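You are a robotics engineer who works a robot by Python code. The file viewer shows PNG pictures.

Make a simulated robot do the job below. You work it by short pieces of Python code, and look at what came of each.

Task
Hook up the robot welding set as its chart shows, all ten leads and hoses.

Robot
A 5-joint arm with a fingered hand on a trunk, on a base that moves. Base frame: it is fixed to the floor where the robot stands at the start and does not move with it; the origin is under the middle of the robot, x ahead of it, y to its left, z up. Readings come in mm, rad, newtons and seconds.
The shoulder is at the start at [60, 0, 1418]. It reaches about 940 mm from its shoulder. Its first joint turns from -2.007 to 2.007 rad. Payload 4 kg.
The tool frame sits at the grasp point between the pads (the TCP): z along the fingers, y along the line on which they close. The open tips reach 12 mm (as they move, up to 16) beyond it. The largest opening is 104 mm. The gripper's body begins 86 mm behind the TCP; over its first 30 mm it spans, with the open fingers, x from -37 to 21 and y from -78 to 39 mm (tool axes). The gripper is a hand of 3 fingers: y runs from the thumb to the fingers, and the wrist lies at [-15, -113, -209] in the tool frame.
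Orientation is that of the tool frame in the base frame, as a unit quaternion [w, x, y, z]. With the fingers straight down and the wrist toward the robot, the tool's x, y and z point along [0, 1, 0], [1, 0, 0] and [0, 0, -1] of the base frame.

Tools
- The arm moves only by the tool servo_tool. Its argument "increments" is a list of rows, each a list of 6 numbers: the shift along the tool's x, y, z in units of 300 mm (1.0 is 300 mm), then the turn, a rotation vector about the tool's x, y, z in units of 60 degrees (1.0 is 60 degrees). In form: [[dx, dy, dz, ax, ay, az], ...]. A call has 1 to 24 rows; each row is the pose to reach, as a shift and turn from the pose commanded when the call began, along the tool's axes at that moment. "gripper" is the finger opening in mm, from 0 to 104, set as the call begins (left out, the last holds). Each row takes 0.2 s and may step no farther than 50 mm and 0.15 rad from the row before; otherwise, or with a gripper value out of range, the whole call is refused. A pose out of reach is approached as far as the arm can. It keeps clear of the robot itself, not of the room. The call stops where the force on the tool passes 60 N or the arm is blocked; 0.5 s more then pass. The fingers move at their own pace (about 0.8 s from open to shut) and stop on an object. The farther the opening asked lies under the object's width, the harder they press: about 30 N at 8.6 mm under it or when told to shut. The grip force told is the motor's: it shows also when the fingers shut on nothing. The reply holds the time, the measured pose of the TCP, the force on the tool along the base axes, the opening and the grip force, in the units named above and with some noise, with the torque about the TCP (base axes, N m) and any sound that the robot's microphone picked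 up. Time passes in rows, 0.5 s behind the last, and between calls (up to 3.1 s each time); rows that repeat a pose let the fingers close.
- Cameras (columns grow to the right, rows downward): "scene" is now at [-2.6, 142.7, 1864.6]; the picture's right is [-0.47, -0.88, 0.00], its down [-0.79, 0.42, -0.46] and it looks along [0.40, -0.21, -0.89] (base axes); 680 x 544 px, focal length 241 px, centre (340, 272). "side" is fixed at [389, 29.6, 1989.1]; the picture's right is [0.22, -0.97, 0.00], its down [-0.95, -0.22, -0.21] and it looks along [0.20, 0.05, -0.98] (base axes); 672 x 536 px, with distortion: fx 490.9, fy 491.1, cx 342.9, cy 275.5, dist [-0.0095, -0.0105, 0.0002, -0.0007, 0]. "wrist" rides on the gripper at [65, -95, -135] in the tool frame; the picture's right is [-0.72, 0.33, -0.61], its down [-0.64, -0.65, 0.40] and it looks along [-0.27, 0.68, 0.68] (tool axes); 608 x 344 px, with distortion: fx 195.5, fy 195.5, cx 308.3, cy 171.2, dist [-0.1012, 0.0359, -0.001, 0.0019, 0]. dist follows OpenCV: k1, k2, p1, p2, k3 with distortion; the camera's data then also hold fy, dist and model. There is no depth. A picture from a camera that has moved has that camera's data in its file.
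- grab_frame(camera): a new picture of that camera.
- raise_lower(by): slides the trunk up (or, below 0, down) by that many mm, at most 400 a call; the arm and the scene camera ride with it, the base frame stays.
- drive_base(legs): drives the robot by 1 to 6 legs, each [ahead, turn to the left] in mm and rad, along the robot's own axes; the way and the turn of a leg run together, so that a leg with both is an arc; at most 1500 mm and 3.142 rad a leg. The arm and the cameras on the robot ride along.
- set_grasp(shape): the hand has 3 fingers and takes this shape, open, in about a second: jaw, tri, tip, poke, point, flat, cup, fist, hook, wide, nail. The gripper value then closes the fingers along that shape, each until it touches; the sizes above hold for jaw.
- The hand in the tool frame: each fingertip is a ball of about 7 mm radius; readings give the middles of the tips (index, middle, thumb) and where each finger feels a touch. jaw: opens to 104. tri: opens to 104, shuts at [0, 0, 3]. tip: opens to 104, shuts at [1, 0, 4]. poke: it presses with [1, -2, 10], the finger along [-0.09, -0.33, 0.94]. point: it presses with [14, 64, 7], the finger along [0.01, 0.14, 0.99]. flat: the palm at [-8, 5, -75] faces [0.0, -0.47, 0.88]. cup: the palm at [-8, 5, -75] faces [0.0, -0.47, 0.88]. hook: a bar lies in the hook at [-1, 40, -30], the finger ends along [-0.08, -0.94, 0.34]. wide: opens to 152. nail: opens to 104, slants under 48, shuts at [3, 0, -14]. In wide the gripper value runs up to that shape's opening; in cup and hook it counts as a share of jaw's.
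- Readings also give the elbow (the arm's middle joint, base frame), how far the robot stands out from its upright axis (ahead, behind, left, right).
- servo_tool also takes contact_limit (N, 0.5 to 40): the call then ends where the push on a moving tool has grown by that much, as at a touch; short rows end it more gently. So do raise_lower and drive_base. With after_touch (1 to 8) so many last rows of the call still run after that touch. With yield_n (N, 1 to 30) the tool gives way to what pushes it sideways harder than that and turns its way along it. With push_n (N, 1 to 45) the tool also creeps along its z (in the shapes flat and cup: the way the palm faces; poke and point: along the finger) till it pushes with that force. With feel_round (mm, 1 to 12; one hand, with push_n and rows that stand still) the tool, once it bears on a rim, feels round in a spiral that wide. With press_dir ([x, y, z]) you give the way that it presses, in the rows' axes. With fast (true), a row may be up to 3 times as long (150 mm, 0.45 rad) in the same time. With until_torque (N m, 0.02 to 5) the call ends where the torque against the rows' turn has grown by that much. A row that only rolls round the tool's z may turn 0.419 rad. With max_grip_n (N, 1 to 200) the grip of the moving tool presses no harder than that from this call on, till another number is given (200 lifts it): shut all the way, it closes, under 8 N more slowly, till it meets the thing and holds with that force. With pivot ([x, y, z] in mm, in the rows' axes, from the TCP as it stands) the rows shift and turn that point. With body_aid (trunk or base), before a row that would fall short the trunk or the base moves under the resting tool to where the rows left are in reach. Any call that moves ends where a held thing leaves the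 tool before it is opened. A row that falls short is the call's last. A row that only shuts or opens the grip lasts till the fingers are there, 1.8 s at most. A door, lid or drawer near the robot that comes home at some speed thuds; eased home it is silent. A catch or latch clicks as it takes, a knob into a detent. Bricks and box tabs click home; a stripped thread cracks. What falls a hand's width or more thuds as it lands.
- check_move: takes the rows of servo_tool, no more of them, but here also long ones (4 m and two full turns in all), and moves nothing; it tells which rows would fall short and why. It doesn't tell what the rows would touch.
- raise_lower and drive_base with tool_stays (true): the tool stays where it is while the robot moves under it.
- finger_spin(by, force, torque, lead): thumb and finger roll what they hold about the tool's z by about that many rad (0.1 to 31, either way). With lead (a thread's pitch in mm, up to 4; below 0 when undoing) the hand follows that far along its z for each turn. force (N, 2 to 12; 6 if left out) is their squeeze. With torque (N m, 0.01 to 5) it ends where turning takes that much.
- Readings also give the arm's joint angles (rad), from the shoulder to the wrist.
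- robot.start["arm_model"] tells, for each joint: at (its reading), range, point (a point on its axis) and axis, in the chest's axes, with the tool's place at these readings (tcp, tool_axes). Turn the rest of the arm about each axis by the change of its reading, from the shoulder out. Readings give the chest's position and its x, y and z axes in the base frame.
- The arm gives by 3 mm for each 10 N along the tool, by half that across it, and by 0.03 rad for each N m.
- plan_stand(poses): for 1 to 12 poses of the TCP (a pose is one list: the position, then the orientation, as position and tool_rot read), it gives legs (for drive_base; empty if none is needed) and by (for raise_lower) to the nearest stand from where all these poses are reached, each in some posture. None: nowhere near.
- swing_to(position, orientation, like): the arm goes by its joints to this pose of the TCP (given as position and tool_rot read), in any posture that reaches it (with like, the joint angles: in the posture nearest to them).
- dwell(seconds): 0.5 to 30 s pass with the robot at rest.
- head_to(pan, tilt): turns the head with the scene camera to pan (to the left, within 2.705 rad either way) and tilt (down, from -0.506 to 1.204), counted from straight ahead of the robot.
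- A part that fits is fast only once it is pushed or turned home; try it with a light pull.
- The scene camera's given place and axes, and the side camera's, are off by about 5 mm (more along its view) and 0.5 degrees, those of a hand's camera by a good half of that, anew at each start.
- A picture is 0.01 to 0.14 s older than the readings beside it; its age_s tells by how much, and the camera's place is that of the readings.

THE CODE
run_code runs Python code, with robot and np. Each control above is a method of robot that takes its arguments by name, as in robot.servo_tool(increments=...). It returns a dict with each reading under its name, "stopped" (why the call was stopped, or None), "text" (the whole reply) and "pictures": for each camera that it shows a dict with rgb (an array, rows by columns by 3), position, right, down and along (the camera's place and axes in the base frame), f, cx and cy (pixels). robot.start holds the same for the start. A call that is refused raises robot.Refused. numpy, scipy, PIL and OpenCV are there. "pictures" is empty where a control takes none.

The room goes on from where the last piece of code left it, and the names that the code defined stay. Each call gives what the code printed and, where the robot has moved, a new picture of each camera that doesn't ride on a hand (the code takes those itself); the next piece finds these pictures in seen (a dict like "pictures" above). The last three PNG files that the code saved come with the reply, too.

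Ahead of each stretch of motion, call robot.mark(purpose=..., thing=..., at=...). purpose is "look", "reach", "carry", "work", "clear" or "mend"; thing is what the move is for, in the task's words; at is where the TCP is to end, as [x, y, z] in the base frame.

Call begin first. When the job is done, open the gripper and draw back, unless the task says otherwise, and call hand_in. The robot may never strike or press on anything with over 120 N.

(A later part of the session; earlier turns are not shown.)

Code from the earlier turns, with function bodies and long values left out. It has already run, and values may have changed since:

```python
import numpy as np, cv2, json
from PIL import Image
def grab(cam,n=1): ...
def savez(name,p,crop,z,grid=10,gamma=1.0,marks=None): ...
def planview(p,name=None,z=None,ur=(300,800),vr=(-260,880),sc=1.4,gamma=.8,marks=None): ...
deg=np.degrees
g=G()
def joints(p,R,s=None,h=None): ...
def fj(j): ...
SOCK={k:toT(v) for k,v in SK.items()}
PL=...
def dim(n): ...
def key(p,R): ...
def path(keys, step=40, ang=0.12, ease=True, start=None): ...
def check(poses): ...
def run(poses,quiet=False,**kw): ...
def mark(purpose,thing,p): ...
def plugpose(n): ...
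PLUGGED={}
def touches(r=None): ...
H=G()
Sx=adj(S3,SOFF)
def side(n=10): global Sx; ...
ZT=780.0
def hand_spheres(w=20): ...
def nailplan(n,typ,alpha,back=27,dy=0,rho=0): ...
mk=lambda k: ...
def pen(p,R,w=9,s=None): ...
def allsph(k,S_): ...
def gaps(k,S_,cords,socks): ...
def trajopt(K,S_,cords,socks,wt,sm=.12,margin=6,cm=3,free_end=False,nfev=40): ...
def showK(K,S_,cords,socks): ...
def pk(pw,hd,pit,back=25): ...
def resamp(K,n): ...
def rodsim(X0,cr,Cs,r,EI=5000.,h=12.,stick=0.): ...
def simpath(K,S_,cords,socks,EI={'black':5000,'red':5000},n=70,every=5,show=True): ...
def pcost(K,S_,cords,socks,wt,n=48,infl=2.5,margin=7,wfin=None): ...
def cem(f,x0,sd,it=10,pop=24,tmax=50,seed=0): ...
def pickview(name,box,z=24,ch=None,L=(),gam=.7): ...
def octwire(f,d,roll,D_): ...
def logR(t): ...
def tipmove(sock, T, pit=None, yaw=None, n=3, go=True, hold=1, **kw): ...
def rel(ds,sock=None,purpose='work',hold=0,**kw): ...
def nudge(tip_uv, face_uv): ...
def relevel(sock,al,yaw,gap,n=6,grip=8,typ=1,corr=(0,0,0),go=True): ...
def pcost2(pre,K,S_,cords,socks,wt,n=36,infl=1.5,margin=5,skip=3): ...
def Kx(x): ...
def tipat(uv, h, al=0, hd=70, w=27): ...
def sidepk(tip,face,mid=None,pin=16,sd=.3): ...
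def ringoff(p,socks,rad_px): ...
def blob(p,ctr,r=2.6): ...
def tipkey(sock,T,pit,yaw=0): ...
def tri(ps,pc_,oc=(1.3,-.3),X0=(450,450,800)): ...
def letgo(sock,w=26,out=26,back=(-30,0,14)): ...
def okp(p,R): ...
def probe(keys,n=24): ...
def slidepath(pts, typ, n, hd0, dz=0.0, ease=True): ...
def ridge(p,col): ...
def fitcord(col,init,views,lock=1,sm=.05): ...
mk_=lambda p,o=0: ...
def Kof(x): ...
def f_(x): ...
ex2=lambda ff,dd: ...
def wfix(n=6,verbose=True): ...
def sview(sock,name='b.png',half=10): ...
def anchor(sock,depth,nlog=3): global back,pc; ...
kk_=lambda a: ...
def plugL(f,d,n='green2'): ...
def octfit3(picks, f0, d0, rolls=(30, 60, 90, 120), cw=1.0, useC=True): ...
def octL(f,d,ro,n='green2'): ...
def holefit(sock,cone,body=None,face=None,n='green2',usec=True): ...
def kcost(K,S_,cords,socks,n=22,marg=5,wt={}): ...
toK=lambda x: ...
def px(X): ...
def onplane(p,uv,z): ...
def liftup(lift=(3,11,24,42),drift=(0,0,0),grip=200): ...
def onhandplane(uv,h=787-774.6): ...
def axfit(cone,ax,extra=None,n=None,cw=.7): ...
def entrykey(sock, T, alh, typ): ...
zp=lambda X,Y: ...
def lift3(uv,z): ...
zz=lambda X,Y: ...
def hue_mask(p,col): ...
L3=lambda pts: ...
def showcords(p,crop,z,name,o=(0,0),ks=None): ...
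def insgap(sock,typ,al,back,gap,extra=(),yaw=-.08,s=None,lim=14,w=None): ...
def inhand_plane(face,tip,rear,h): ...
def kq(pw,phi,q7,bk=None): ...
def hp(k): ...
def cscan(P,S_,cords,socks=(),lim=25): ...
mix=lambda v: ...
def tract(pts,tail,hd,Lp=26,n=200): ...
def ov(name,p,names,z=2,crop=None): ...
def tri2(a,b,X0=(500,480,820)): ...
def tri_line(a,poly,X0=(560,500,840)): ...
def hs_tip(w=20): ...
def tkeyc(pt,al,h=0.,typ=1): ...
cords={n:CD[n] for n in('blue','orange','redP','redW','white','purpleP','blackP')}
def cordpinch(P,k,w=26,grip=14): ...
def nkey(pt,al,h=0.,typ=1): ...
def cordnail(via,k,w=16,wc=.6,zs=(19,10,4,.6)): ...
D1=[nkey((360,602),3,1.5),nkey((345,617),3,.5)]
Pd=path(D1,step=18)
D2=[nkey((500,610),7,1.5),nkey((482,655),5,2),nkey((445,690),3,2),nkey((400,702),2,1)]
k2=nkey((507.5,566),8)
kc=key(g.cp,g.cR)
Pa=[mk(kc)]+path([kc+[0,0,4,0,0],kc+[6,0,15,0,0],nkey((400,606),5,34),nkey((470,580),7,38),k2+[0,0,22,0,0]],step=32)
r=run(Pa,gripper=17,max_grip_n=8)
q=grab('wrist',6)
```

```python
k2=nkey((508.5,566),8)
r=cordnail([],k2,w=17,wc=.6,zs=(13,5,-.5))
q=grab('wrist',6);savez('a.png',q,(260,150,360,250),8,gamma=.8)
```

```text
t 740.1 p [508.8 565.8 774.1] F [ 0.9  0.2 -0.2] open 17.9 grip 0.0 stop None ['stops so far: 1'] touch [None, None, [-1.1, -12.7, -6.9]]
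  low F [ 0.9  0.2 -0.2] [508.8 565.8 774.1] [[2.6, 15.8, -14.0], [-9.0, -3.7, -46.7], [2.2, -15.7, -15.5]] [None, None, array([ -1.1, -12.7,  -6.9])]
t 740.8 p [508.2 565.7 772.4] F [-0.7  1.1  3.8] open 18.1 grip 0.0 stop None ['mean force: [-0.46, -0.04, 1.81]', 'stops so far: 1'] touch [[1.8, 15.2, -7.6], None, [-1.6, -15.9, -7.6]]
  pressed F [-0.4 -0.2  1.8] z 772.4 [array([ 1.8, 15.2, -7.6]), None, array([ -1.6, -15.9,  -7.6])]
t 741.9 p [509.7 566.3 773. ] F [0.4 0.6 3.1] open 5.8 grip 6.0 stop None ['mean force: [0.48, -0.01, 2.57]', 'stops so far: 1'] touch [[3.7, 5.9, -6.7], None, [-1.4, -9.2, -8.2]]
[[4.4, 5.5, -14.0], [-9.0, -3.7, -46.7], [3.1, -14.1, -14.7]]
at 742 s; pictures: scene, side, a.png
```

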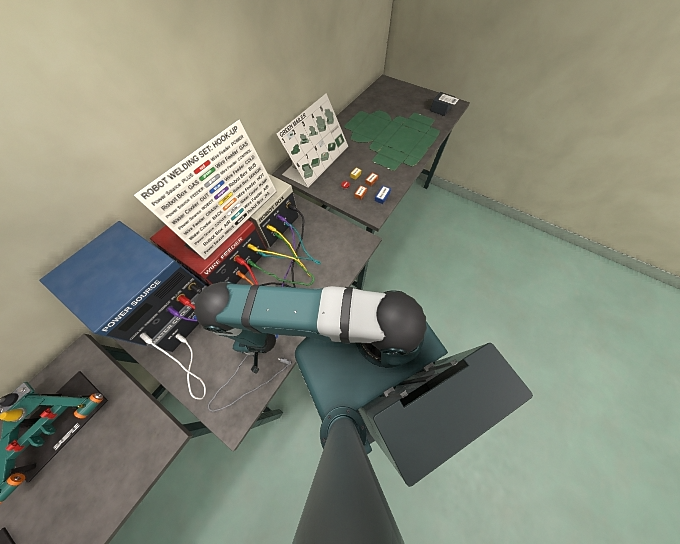

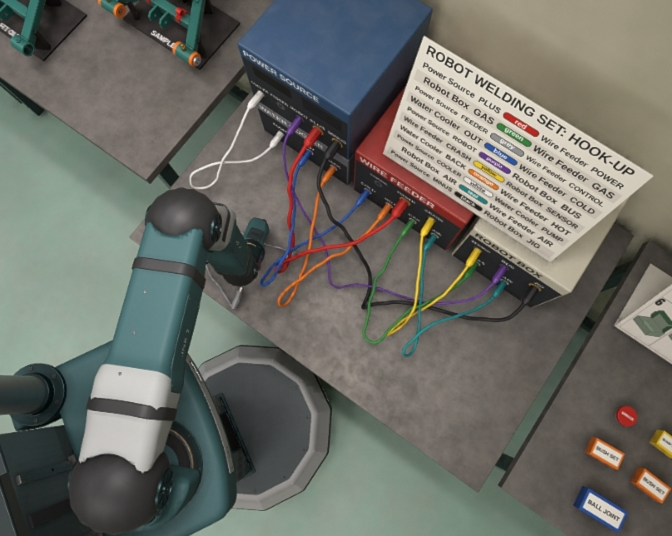

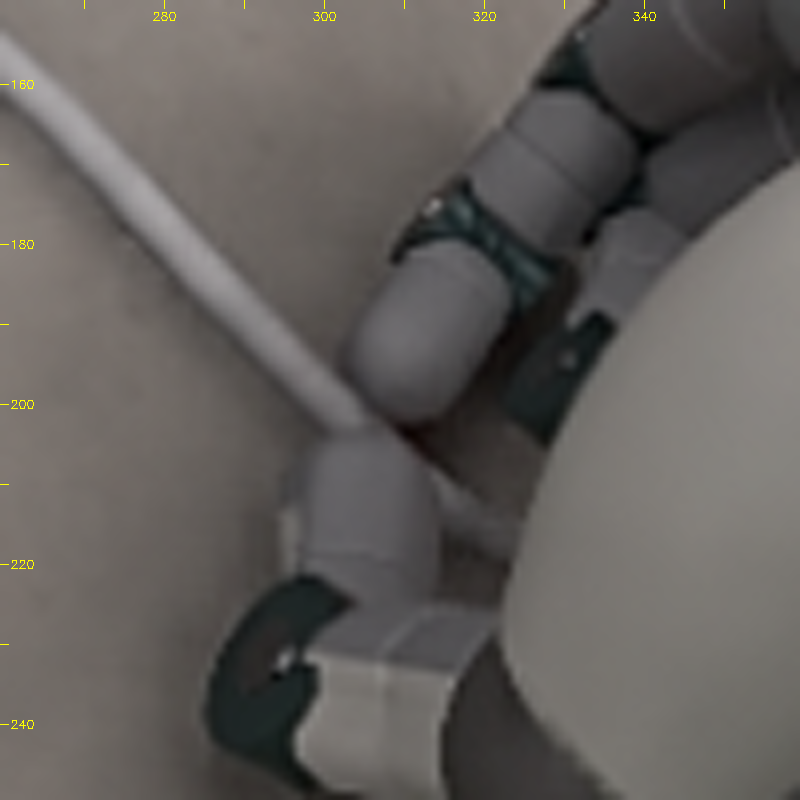

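```python
D2=[nkey((513,578),8,.3),nkey((527,618),8,1.5)]
mark('carry','grey lead',D2[-1][:3])
Pd=path(D2,step=16);print(len(Pd),cscan(Pd,hand_spheres(0),cords,lim=40))
r=run([(g.cp,g.cR)]*2+Pd,gripper=0,max_grip_n=8);print(r['fingertips'],touches())
q=grab('wrist',6);side(8);planview(Sx,'a.png',ur=(300,700),vr=(380,900),sc=2.,gamma=.7)
planview(q,'c.png',z=ZT+2.6,ur=(300,700),vr=(380,900),sc=2.,gamma=.7)
```

```text
6 {'blue': (29, 0, 28), 'table': (0, 0, 15)}
t 743.9 p [527.3 617.5 774.7] F [0.4 0.1 0.2] open 0.2 grip 3.6 stop None ['stops so far: 1'] touch [None, None, None]
   off [ 0.3 -0.4 -0.8] [ 0.02 -0.13  0.02]
[[4.0, 4.6, -13.9], [-8.1, -2.1, -54.9], [1.8, -11.6, -14.8]] [None, None, None]
at 744 s; pictures: scene, side, a.png, c.png
```

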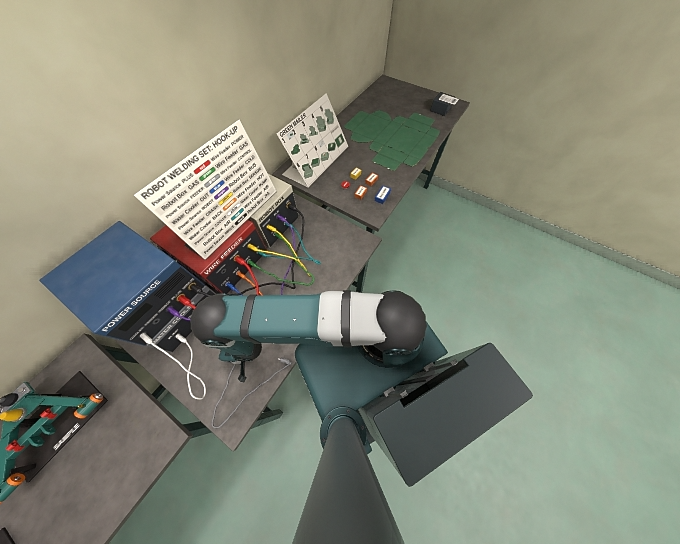

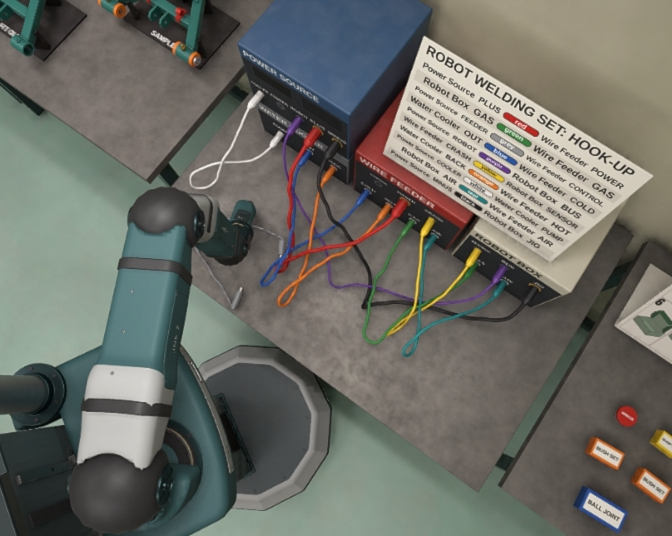

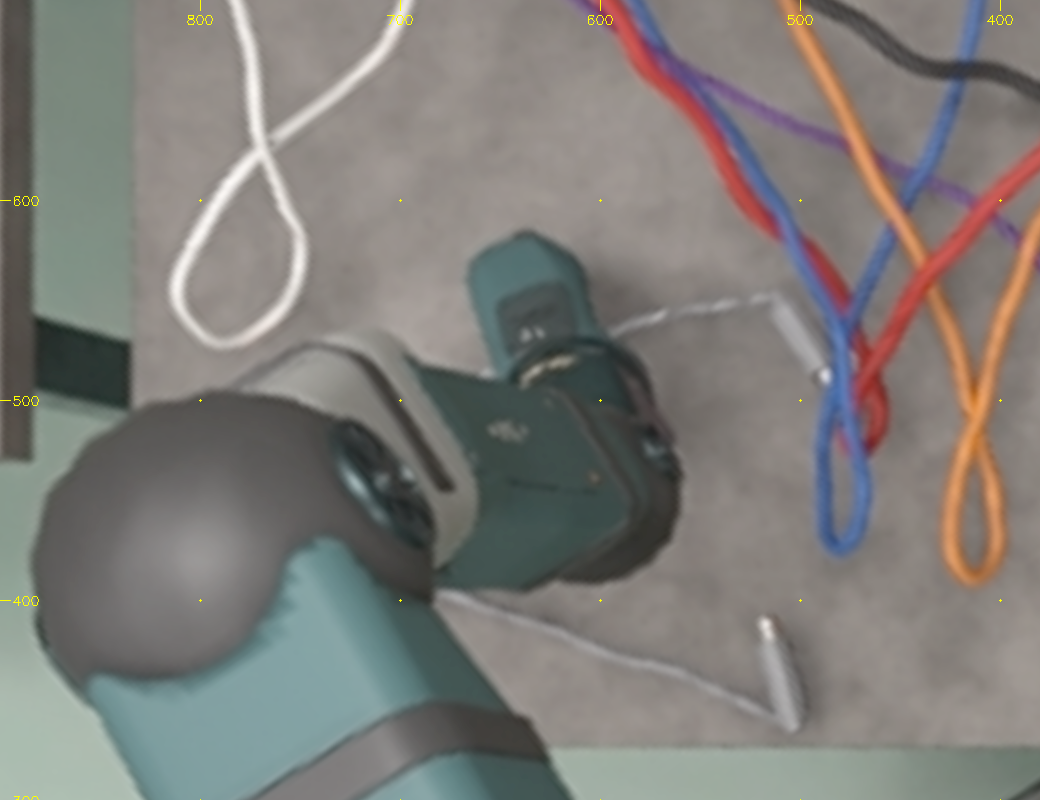

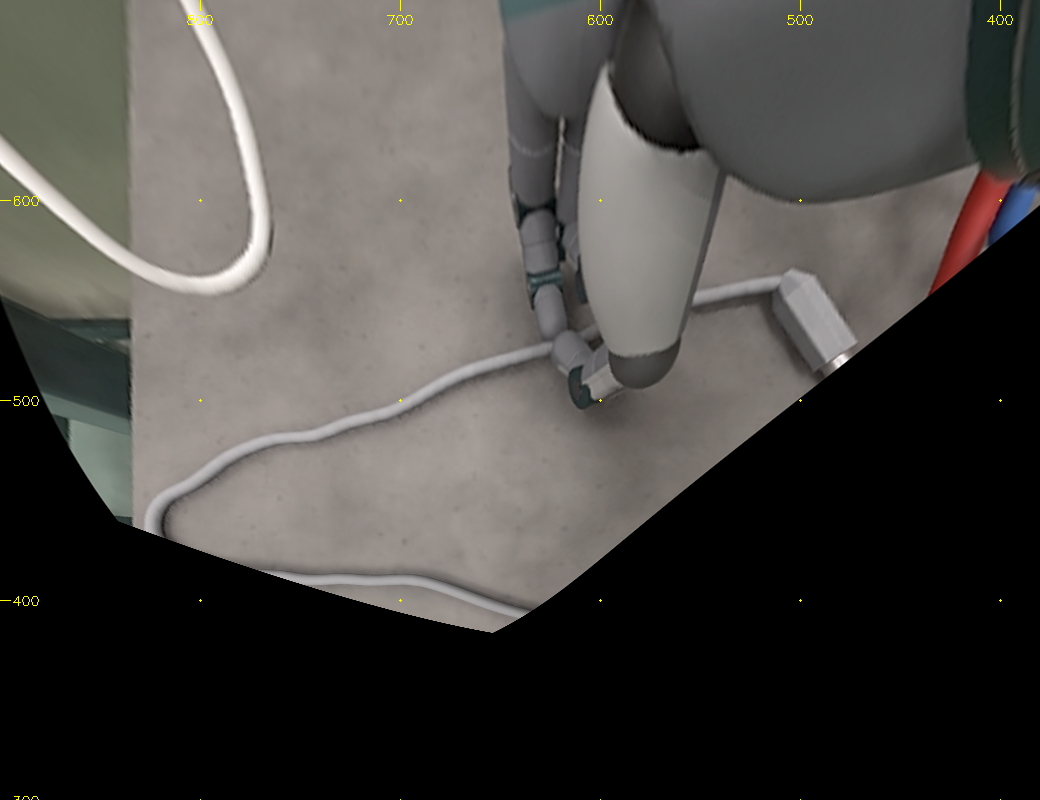

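```python
D2=[nkey((531,640),11,1.5),nkey((528,660),19,2),nkey((516,670),28,2)]
mark('carry','grey lead',D2[-1][:3])
Pd=path(D2,step=16,ang=.08);print(len(Pd),cscan(Pd,hand_spheres(0),cords,lim=40),check(Pd).split('\n')[0])
r=run(Pd,gripper=0,max_grip_n=8);print(r['fingertips'],touches())
q=grab('wrist',6);side(8);planview(Sx,'a.png',ur=(300,700),vr=(380,900),sc=2.,gamma=.7)
planview(q,'c.png',z=ZT+2.6,ur=(300,700),vr=(380,900),sc=2.,gamma=.7)
```

```text
9 {'table': (2, 0, 15)} every row is in reach
t 746.0 p [515.3 675.2 776.6] F [ 0.4  0.6 -0.6] open 0.2 grip 3.8 stop None ['stops so far: 1'] touch [None, None, None]
   off [-0.4  0.3 -0.5] [-0.19 -0.07  0.26]
[[4.0, 4.6, -13.9], [-8.1, -2.1, -54.9], [1.8, -11.6, -14.8]] [None, None, None]
at 746 s; pictures: scene, side, a.png, c.png
```

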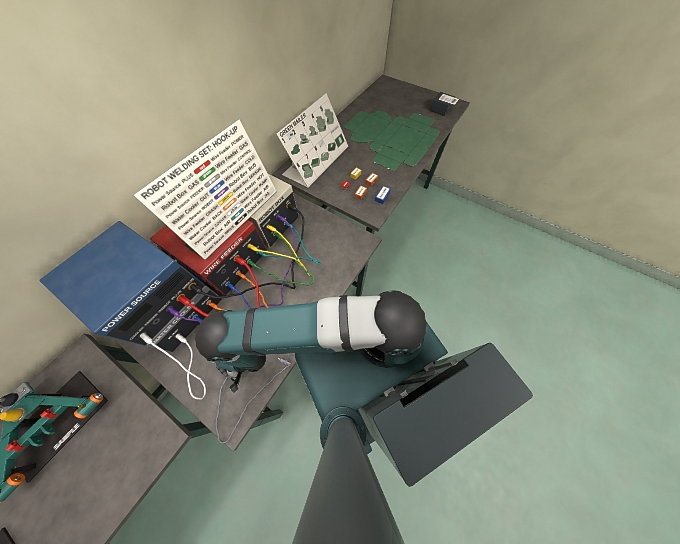

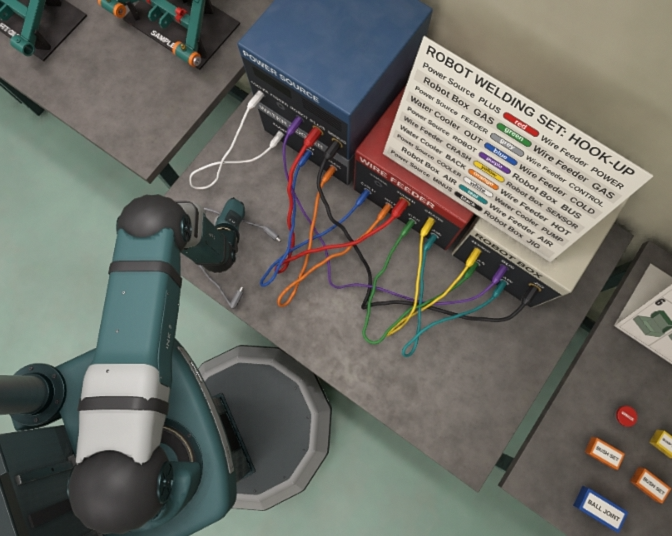

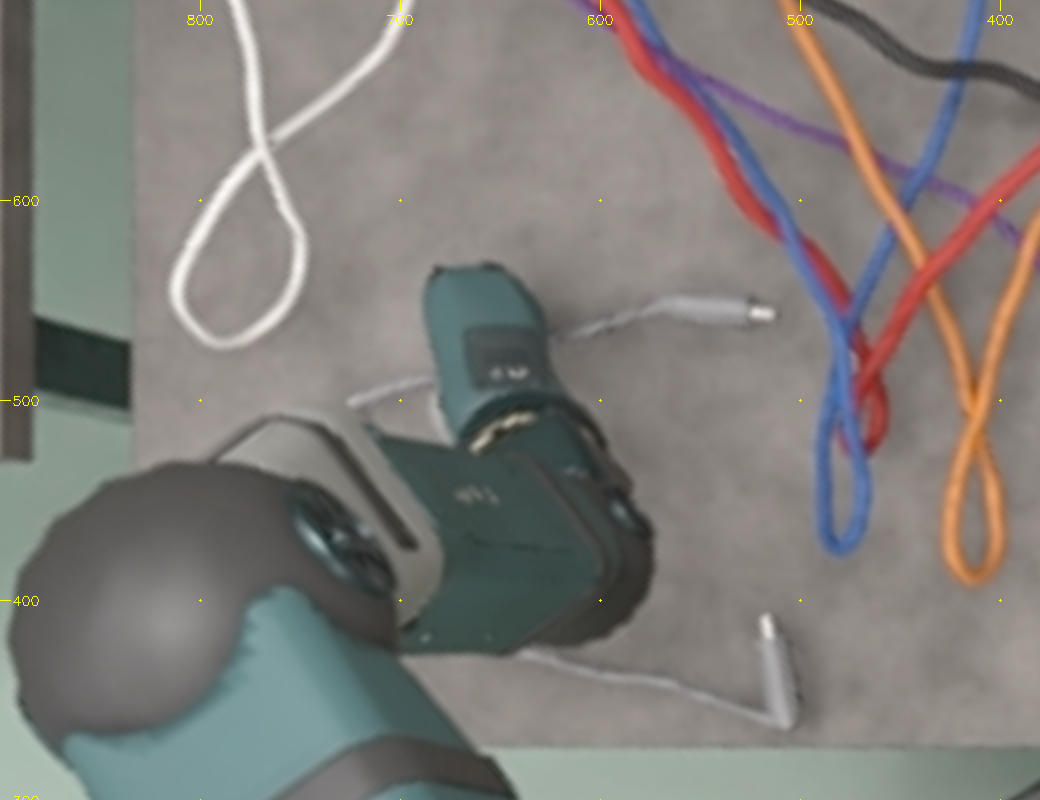

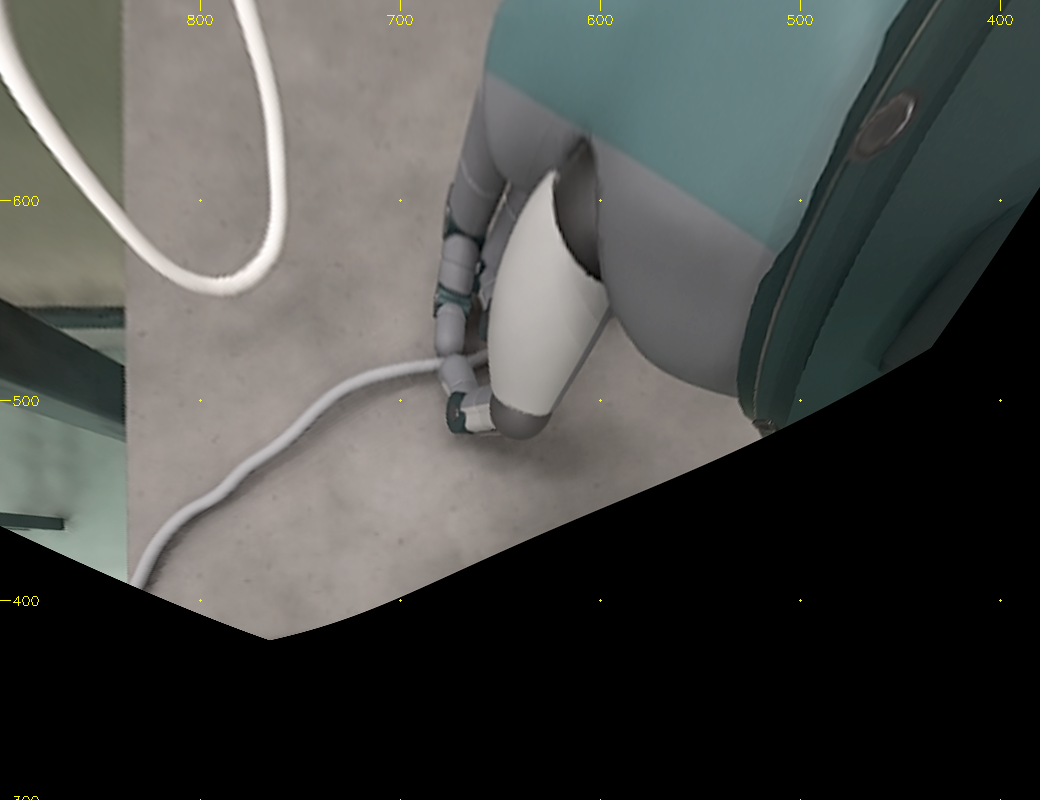

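```python
D2=[nkey((490,655),20,2),nkey((462,636),10,2),nkey((442,630),4,2),nkey((424,636),2,2)]
mark('carry','grey lead',D2[-1][:3])
Pd=path(D2,step=18,ang=.09);print(len(Pd),cscan(Pd,hand_spheres(0),cords,lim=40),check(Pd).split('\n')[0])
r=run(Pd,gripper=0,max_grip_n=8);print(r['fingertips'],touches())
q=grab('wrist',6);side(8);planview(Sx,'a.png',ur=(300,700),vr=(380,900),sc=2.,gamma=.7)
planview(q,'c.png',z=ZT+2.6,ur=(300,700),vr=(380,900),sc=2.,gamma=.7)
```

```text
11 {'table': (2, 6, 15)} every row is in reach
t 748.7 p [424.8 633.9 774.5] F [-0.3 -0.8  0.2] open 0.3 grip 4.1 stop None ['stops so far: 1'] touch [None, None, None]
   off [-0.3 -0.7 -1.3] [-0.06 -0.01 -0.08]
[[4.0, 4.6, -13.9], [-8.1, -2.1, -54.9], [1.8, -11.6, -14.8]] [None, None, None]
at 749 s; pictures: scene, side, a.png, c.png
```

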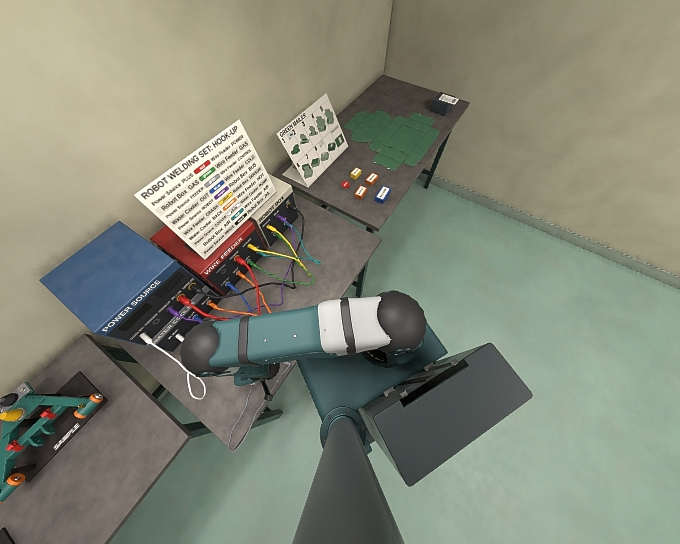

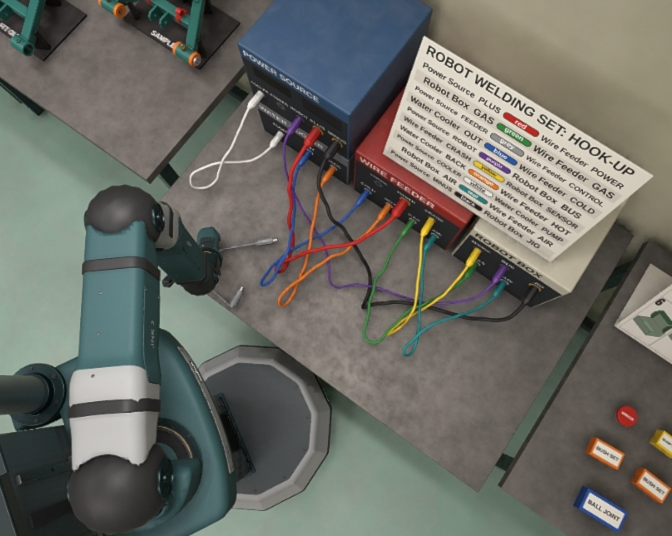

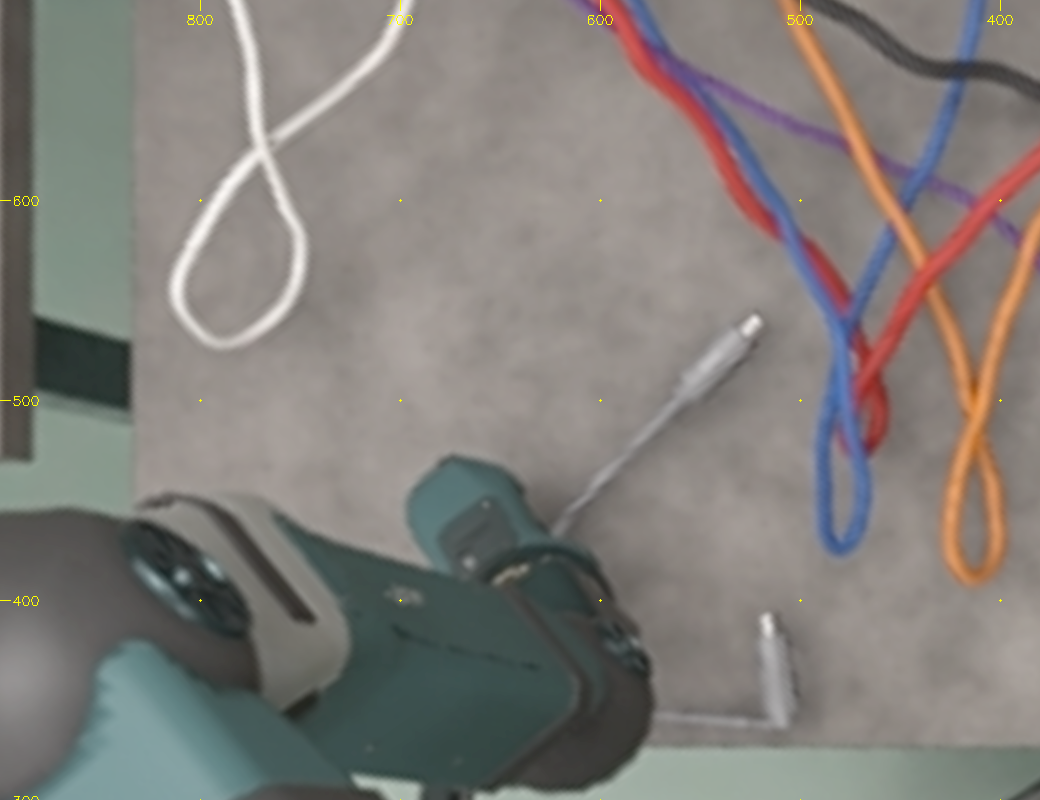

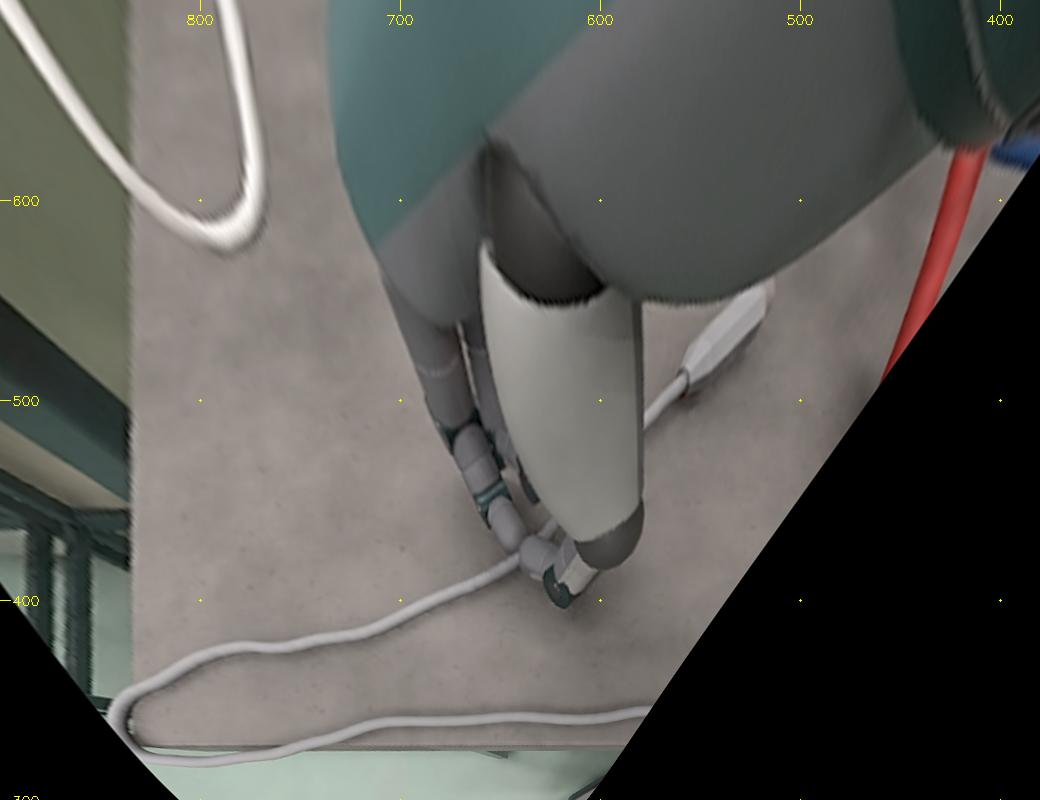

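```python
D2=[nkey((443,648),7,2),nkey((466,658),14,.5)]
mark('carry','grey lead',D2[-1][:3])
Pd=path(D2,step=16,ang=.09);print(len(Pd),cscan(Pd,hand_spheres(0),cords,lim=40),check(Pd).split('\n')[0])
r=run(Pd,gripper=0,max_grip_n=8);print(r['fingertips'],touches())
q=grab('wrist',6);side(8);planview(Sx,'a.png',ur=(300,700),vr=(380,900),sc=2.,gamma=.7)
planview(q,'c.png',z=ZT+2.6,ur=(300,700),vr=(380,900),sc=2.,gamma=.7)
```

```text
7 {'table': (1, 5, 15)} every row is in reach
t 751.0 p [465.1 658.6 774.1] F [ 0.  -0.1 -1.3] open 0.3 grip 4.4 stop None ['stops so far: 1'] touch [None, None, None]
   off [-0.4 -0.7 -0.7] [-0.04 -0.18  0.1 ]
[[4.0, 4.6, -13.9], [-8.1, -2.1, -54.9], [1.8, -11.6, -14.8]] [None, None, None]
at 751 s; pictures: scene, side, a.png, c.png
```

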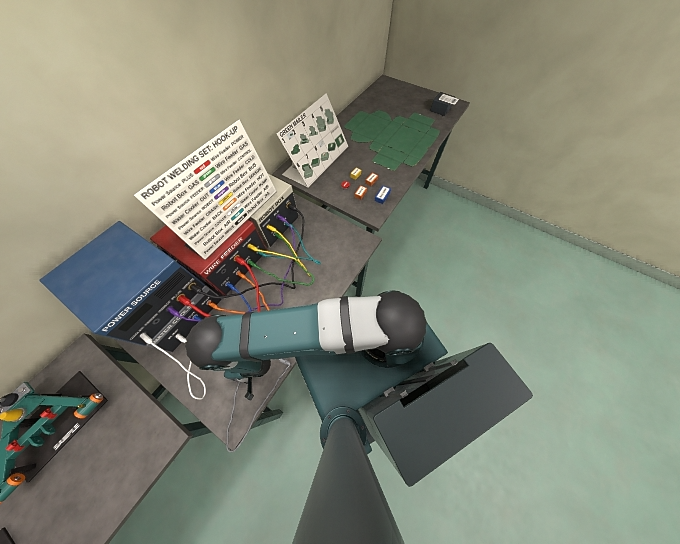

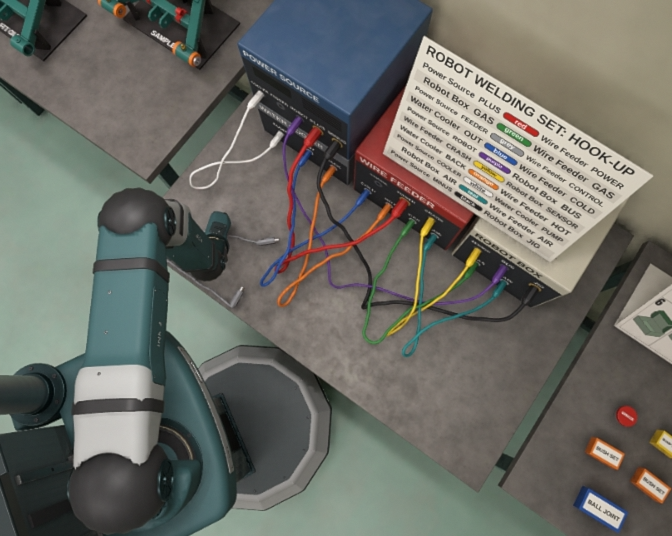

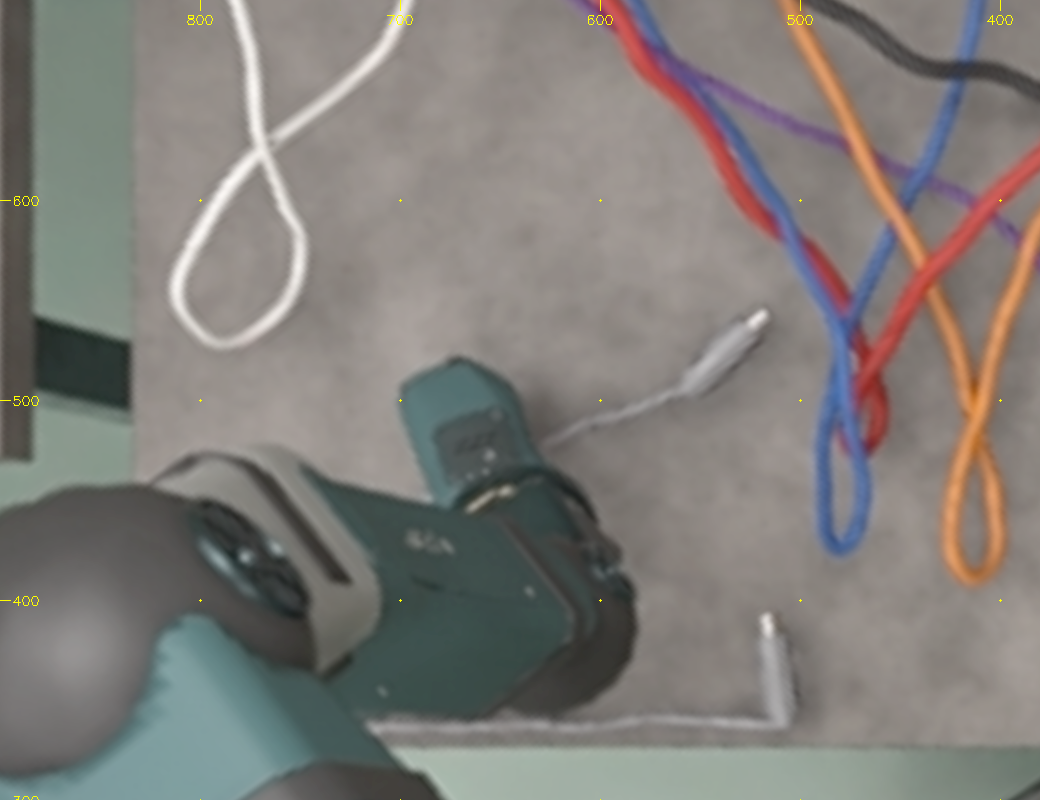

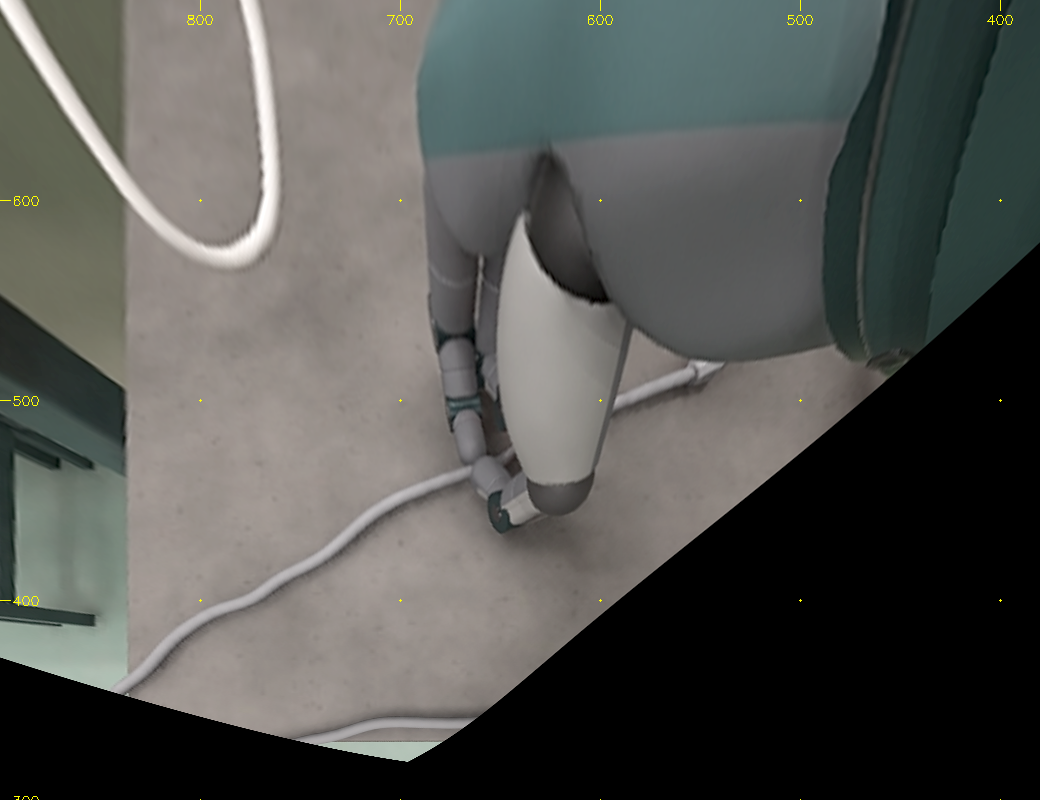

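```python
PL['grey1']=(535.5,525.5,-45.);H.n='grey1'
c,Rg=nailplan('grey1',-1,24,back=23);kg=key(c,Rg);kc=key(g.cp,g.cR)
Pa=[mk(kc)]*2+path([kc+[0,0,5,0,0],kc+[1,-3,17,0,0],(kc+kg)/2+[0,0,36,0,0],kg+[-4,5,34,0,0]],step=26,ang=.13)
print(len(Pa),check(Pa).split('\n')[0],cscan(Pa+[mk(kg)],hand_spheres(31),cords,lim=40))
mark('reach','grey lead',c)
r=run(Pa,gripper=31,max_grip_n=8)
q=grab('wrist',8);side(12);planview(Sx,'a.png',ur=(300,700),vr=(380,900),sc=2.,gamma=.7)
Image.fromarray(cv2.resize(q['rgb'],None,fx=2,fy=2,interpolation=cv2.INTER_CUBIC)).save('b.png')
```

```text
alpha 24.0 turn 10.3 D511 r346 radial27 j1 56 j2 1.52 j4 1.72 j6 -0.85 roll-36 pitch47 TCP [525.8 537.2 776.7]
12 every row is in reach {'table': (1, 0, 15), 'blue': (23, 12, 28), 'redP': (27, 12, 18), 'redW': (38, 12, 18)}
t 754.5 p [522.4 541.6 810.1] F [ 0.1 -0.8 -0.3] open 30.8 grip 0.1 stop None ['stops so far: 1'] touch [None, None, None]
   off [ 0.7 -0.6 -0.6] [-0.16 -0.1   0.19]
at 755 s; pictures: scene, side, a.png, b.png
```

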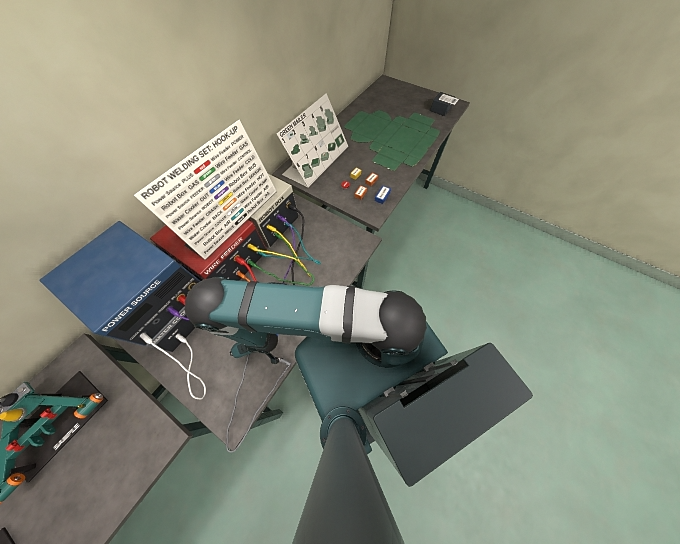

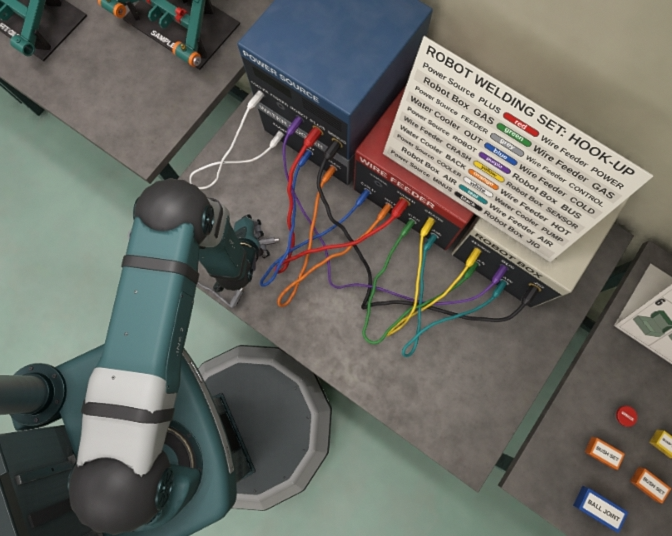

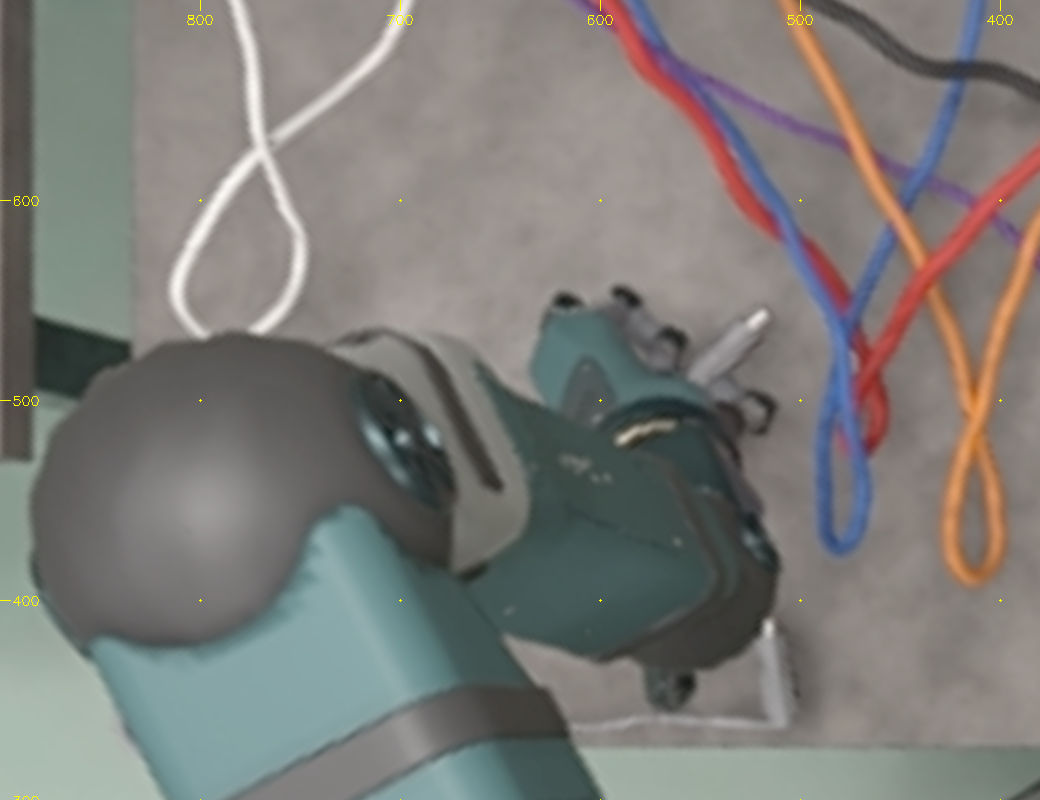

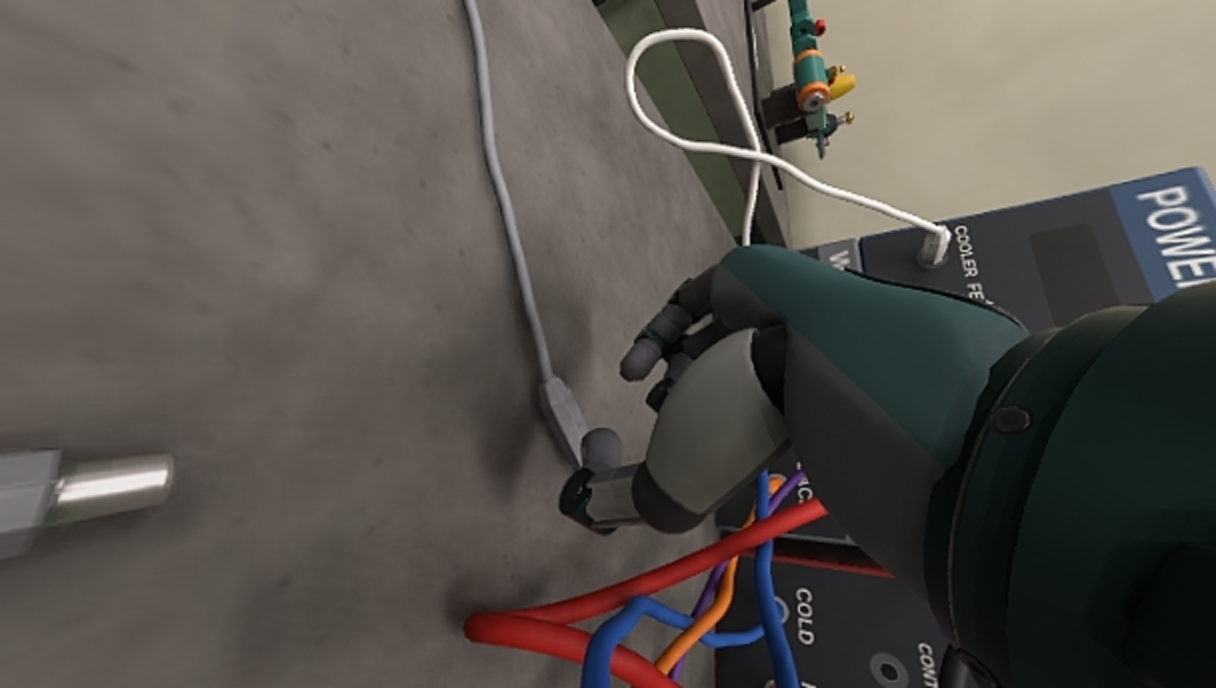

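```python
savez('a.png',q,(255,175,315,245),14,gamma=.7,grid=5)
savez('b.png',Sx,(250,226,290,256),24,gamma=.7,grid=5)
f,d,hd=plugpose('grey1');print(f,d,dim('grey1'))
```

```text
[535.5 525.5 787.9] [ 0.707 -0.707  0.   ] {'r': 7.9, 'pin': 12, 'pr': 4.5, 'ring': 11.7, 'L': 36, 'CL': 10, 'cr': 2.6, 'rb': 8.25, 'CE': 8.5, 'ce': 3.7}
at 755 s; pictures: a.png, b.png
```

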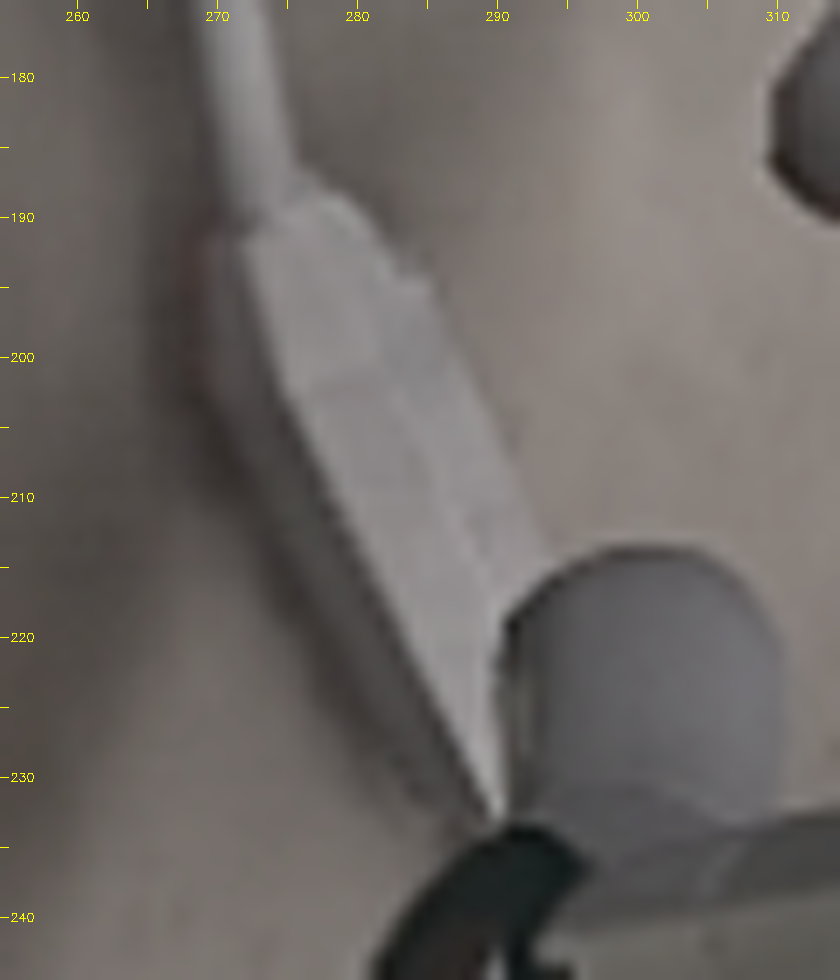

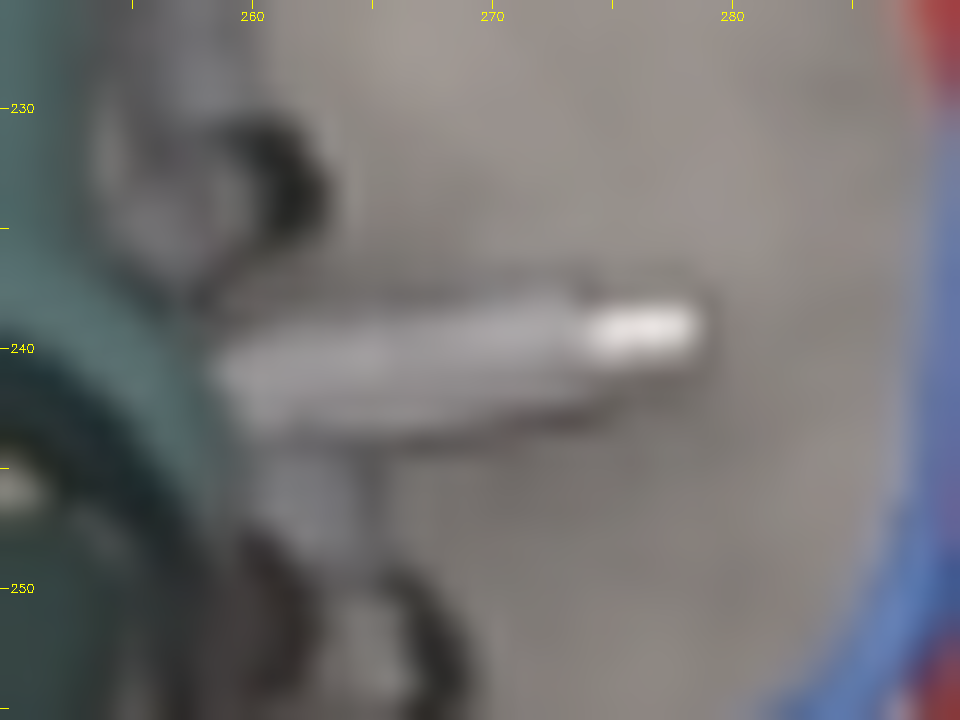

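```python
zc=ZT+7.9
A_=[onplane(q,np.array(a),zc) for a in[(273.3,190.5),(277.7,199.5),(284,215)]];print(np.round(A_,1))
B_=[onplane(Sx,np.array(a),zc) for a in[(278.6,239.3),(273.8,240.0),(265,241.3)]];print(np.round(B_,1))
dd=B_[0]-A_[0];print('len',np.linalg.norm(dd),'hd',deg(np.arctan2(dd[1],dd[0])),deg(np.arctan2(*(A_[2]-A_[0])[1::-1])),deg(np.arctan2(*(B_[0]-B_[2])[1::-1])))
print(PLUGGED.keys(),SOCK['PS_FEEDER'])
for bk in(20,24,28):
  for al,gap in[(20,10),(25,10),(30,10),(35,10),(35,4),(45,4),(45,0),(52,0)]:
    print(bk,al,gap,insgap('PS_FEEDER',-1,al,bk,gap,lim=8))
```

```text
[[505.9 557.5 787.9]
 [512.9 550.4 787.9]
 [523.9 537.2 787.9]]
[[543.8 516.4 787.9]
 [535.3 525.2 787.9]
 [519.5 541.4 787.9]]
len 56.01418147032331 hd -47.29606888003895 -48.39758727262713 -45.804710094900514
dict_keys(['RB_JIG', 'PS_ROBOT', 'RB_BUS', 'WC_OUT', 'WF_COLD', 'WC_PUMP', 'PS_COOLER', 'WF_HOT', 'WC_BACK', 'PS_PLUS', 'PS_MINUS', 'RB_SENSOR', 'RB_AIR', 'WF_AIR', 'RB_GAS', 'WF_GAS', 'WF_CRASH', 'WF_POWER']) [766.918 648.887 984.071]
20 20 10 ('D699 q7 -76', {'white': (-5, 4), 'PS_COOLER': (-8, 4)})
20 25 10 ('D682 q7 -79', {'white': (-4, 4), 'PS_COOLER': (-6, 4)})
20 30 10 ('D666 q7 -82', {'white': (-5, 4), 'PS_COOLER': (-3, 4)})
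20 35 10 ('D651 q7 -84', {'white': (-5, 4), 'PS_COOLER': (-1, 4)})
20 35 4 ('D657 q7 -85', {'white': (-4, 5), 'PS_COOLER': (-5, 4)})
20 45 4 ('D631 q7 -90', {'white': (-4, 5), 'PS_COOLER': (-1, 4)})
20 45 0 ('D634 q7 -91', {'white': (-4, 5), 'PS_COOLER': (-4, 4)})
20 52 0 ('D620 q7 -95', {'white': (-3, 5), 'PS_COOLER': (0, 4)})
24 20 10 ('D695 q7 -76', {'white': (-5, 4), 'PS_COOLER': (-5, 4)})
24 25 10 ('D679 q7 -79', {'white': (-6, 4), 'PS_COOLER': (-2, 4)})
24 30 10 ('D663 q7 -82', {'white': (-6, 4), 'PS_COOLER': (0, 4)})
24 35 10 ('D648 q7 -84', {'white': (-4, 4), 'PS_COOLER': (1, 4)})
24 35 4 ('D653 q7 -85', {'white': (-4, 4), 'PS_COOLER': (-3, 4)})
24 45 4 ('D627 q7 -90', {'white': (-5, 5), 'PS_COOLER': (1, 4)})
24 45 0 ('D631 q7 -90', {'white': (-4, 5), 'PS_COOLER': (-1, 4)})
24 52 0 ('D616 q7 -95', {'white': (-4, 5), 'PS_COOLER': (1, 4)})
28 20 10 ('D692 q7 -76', {'white': (-8, 4), 'PS_COOLER': (-1, 4)})
28 25 10 ('D675 q7 -79', {'white': (-6, 4), 'PS_COOLER': (0, 4)})
28 30 10 ('D659 q7 -81', {'white': (-5, 4), 'PS_COOLER': (3, 4)})
28 35 10 ('D644 q7 -84', {'white': (-6, 4), 'PS_COOLER': (4, 12)})
28 35 4 ('D650 q7 -84', {'white': (-5, 4), 'PS_COOLER': (0, 4)})
28 45 4 ('D624 q7 -90', {'white': (-4, 5), 'PS_COOLER': (4, 4)})
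28 45 0 ('D627 q7 -90', {'white': (-5, 5), 'PS_COOLER': (1, 4)})
28 52 0 ('D613 q7 -95', {'white': (-4, 5), 'PS_COOLER': (4, 4)})
at 755 s; pictures: none, as the robot has not moved
```

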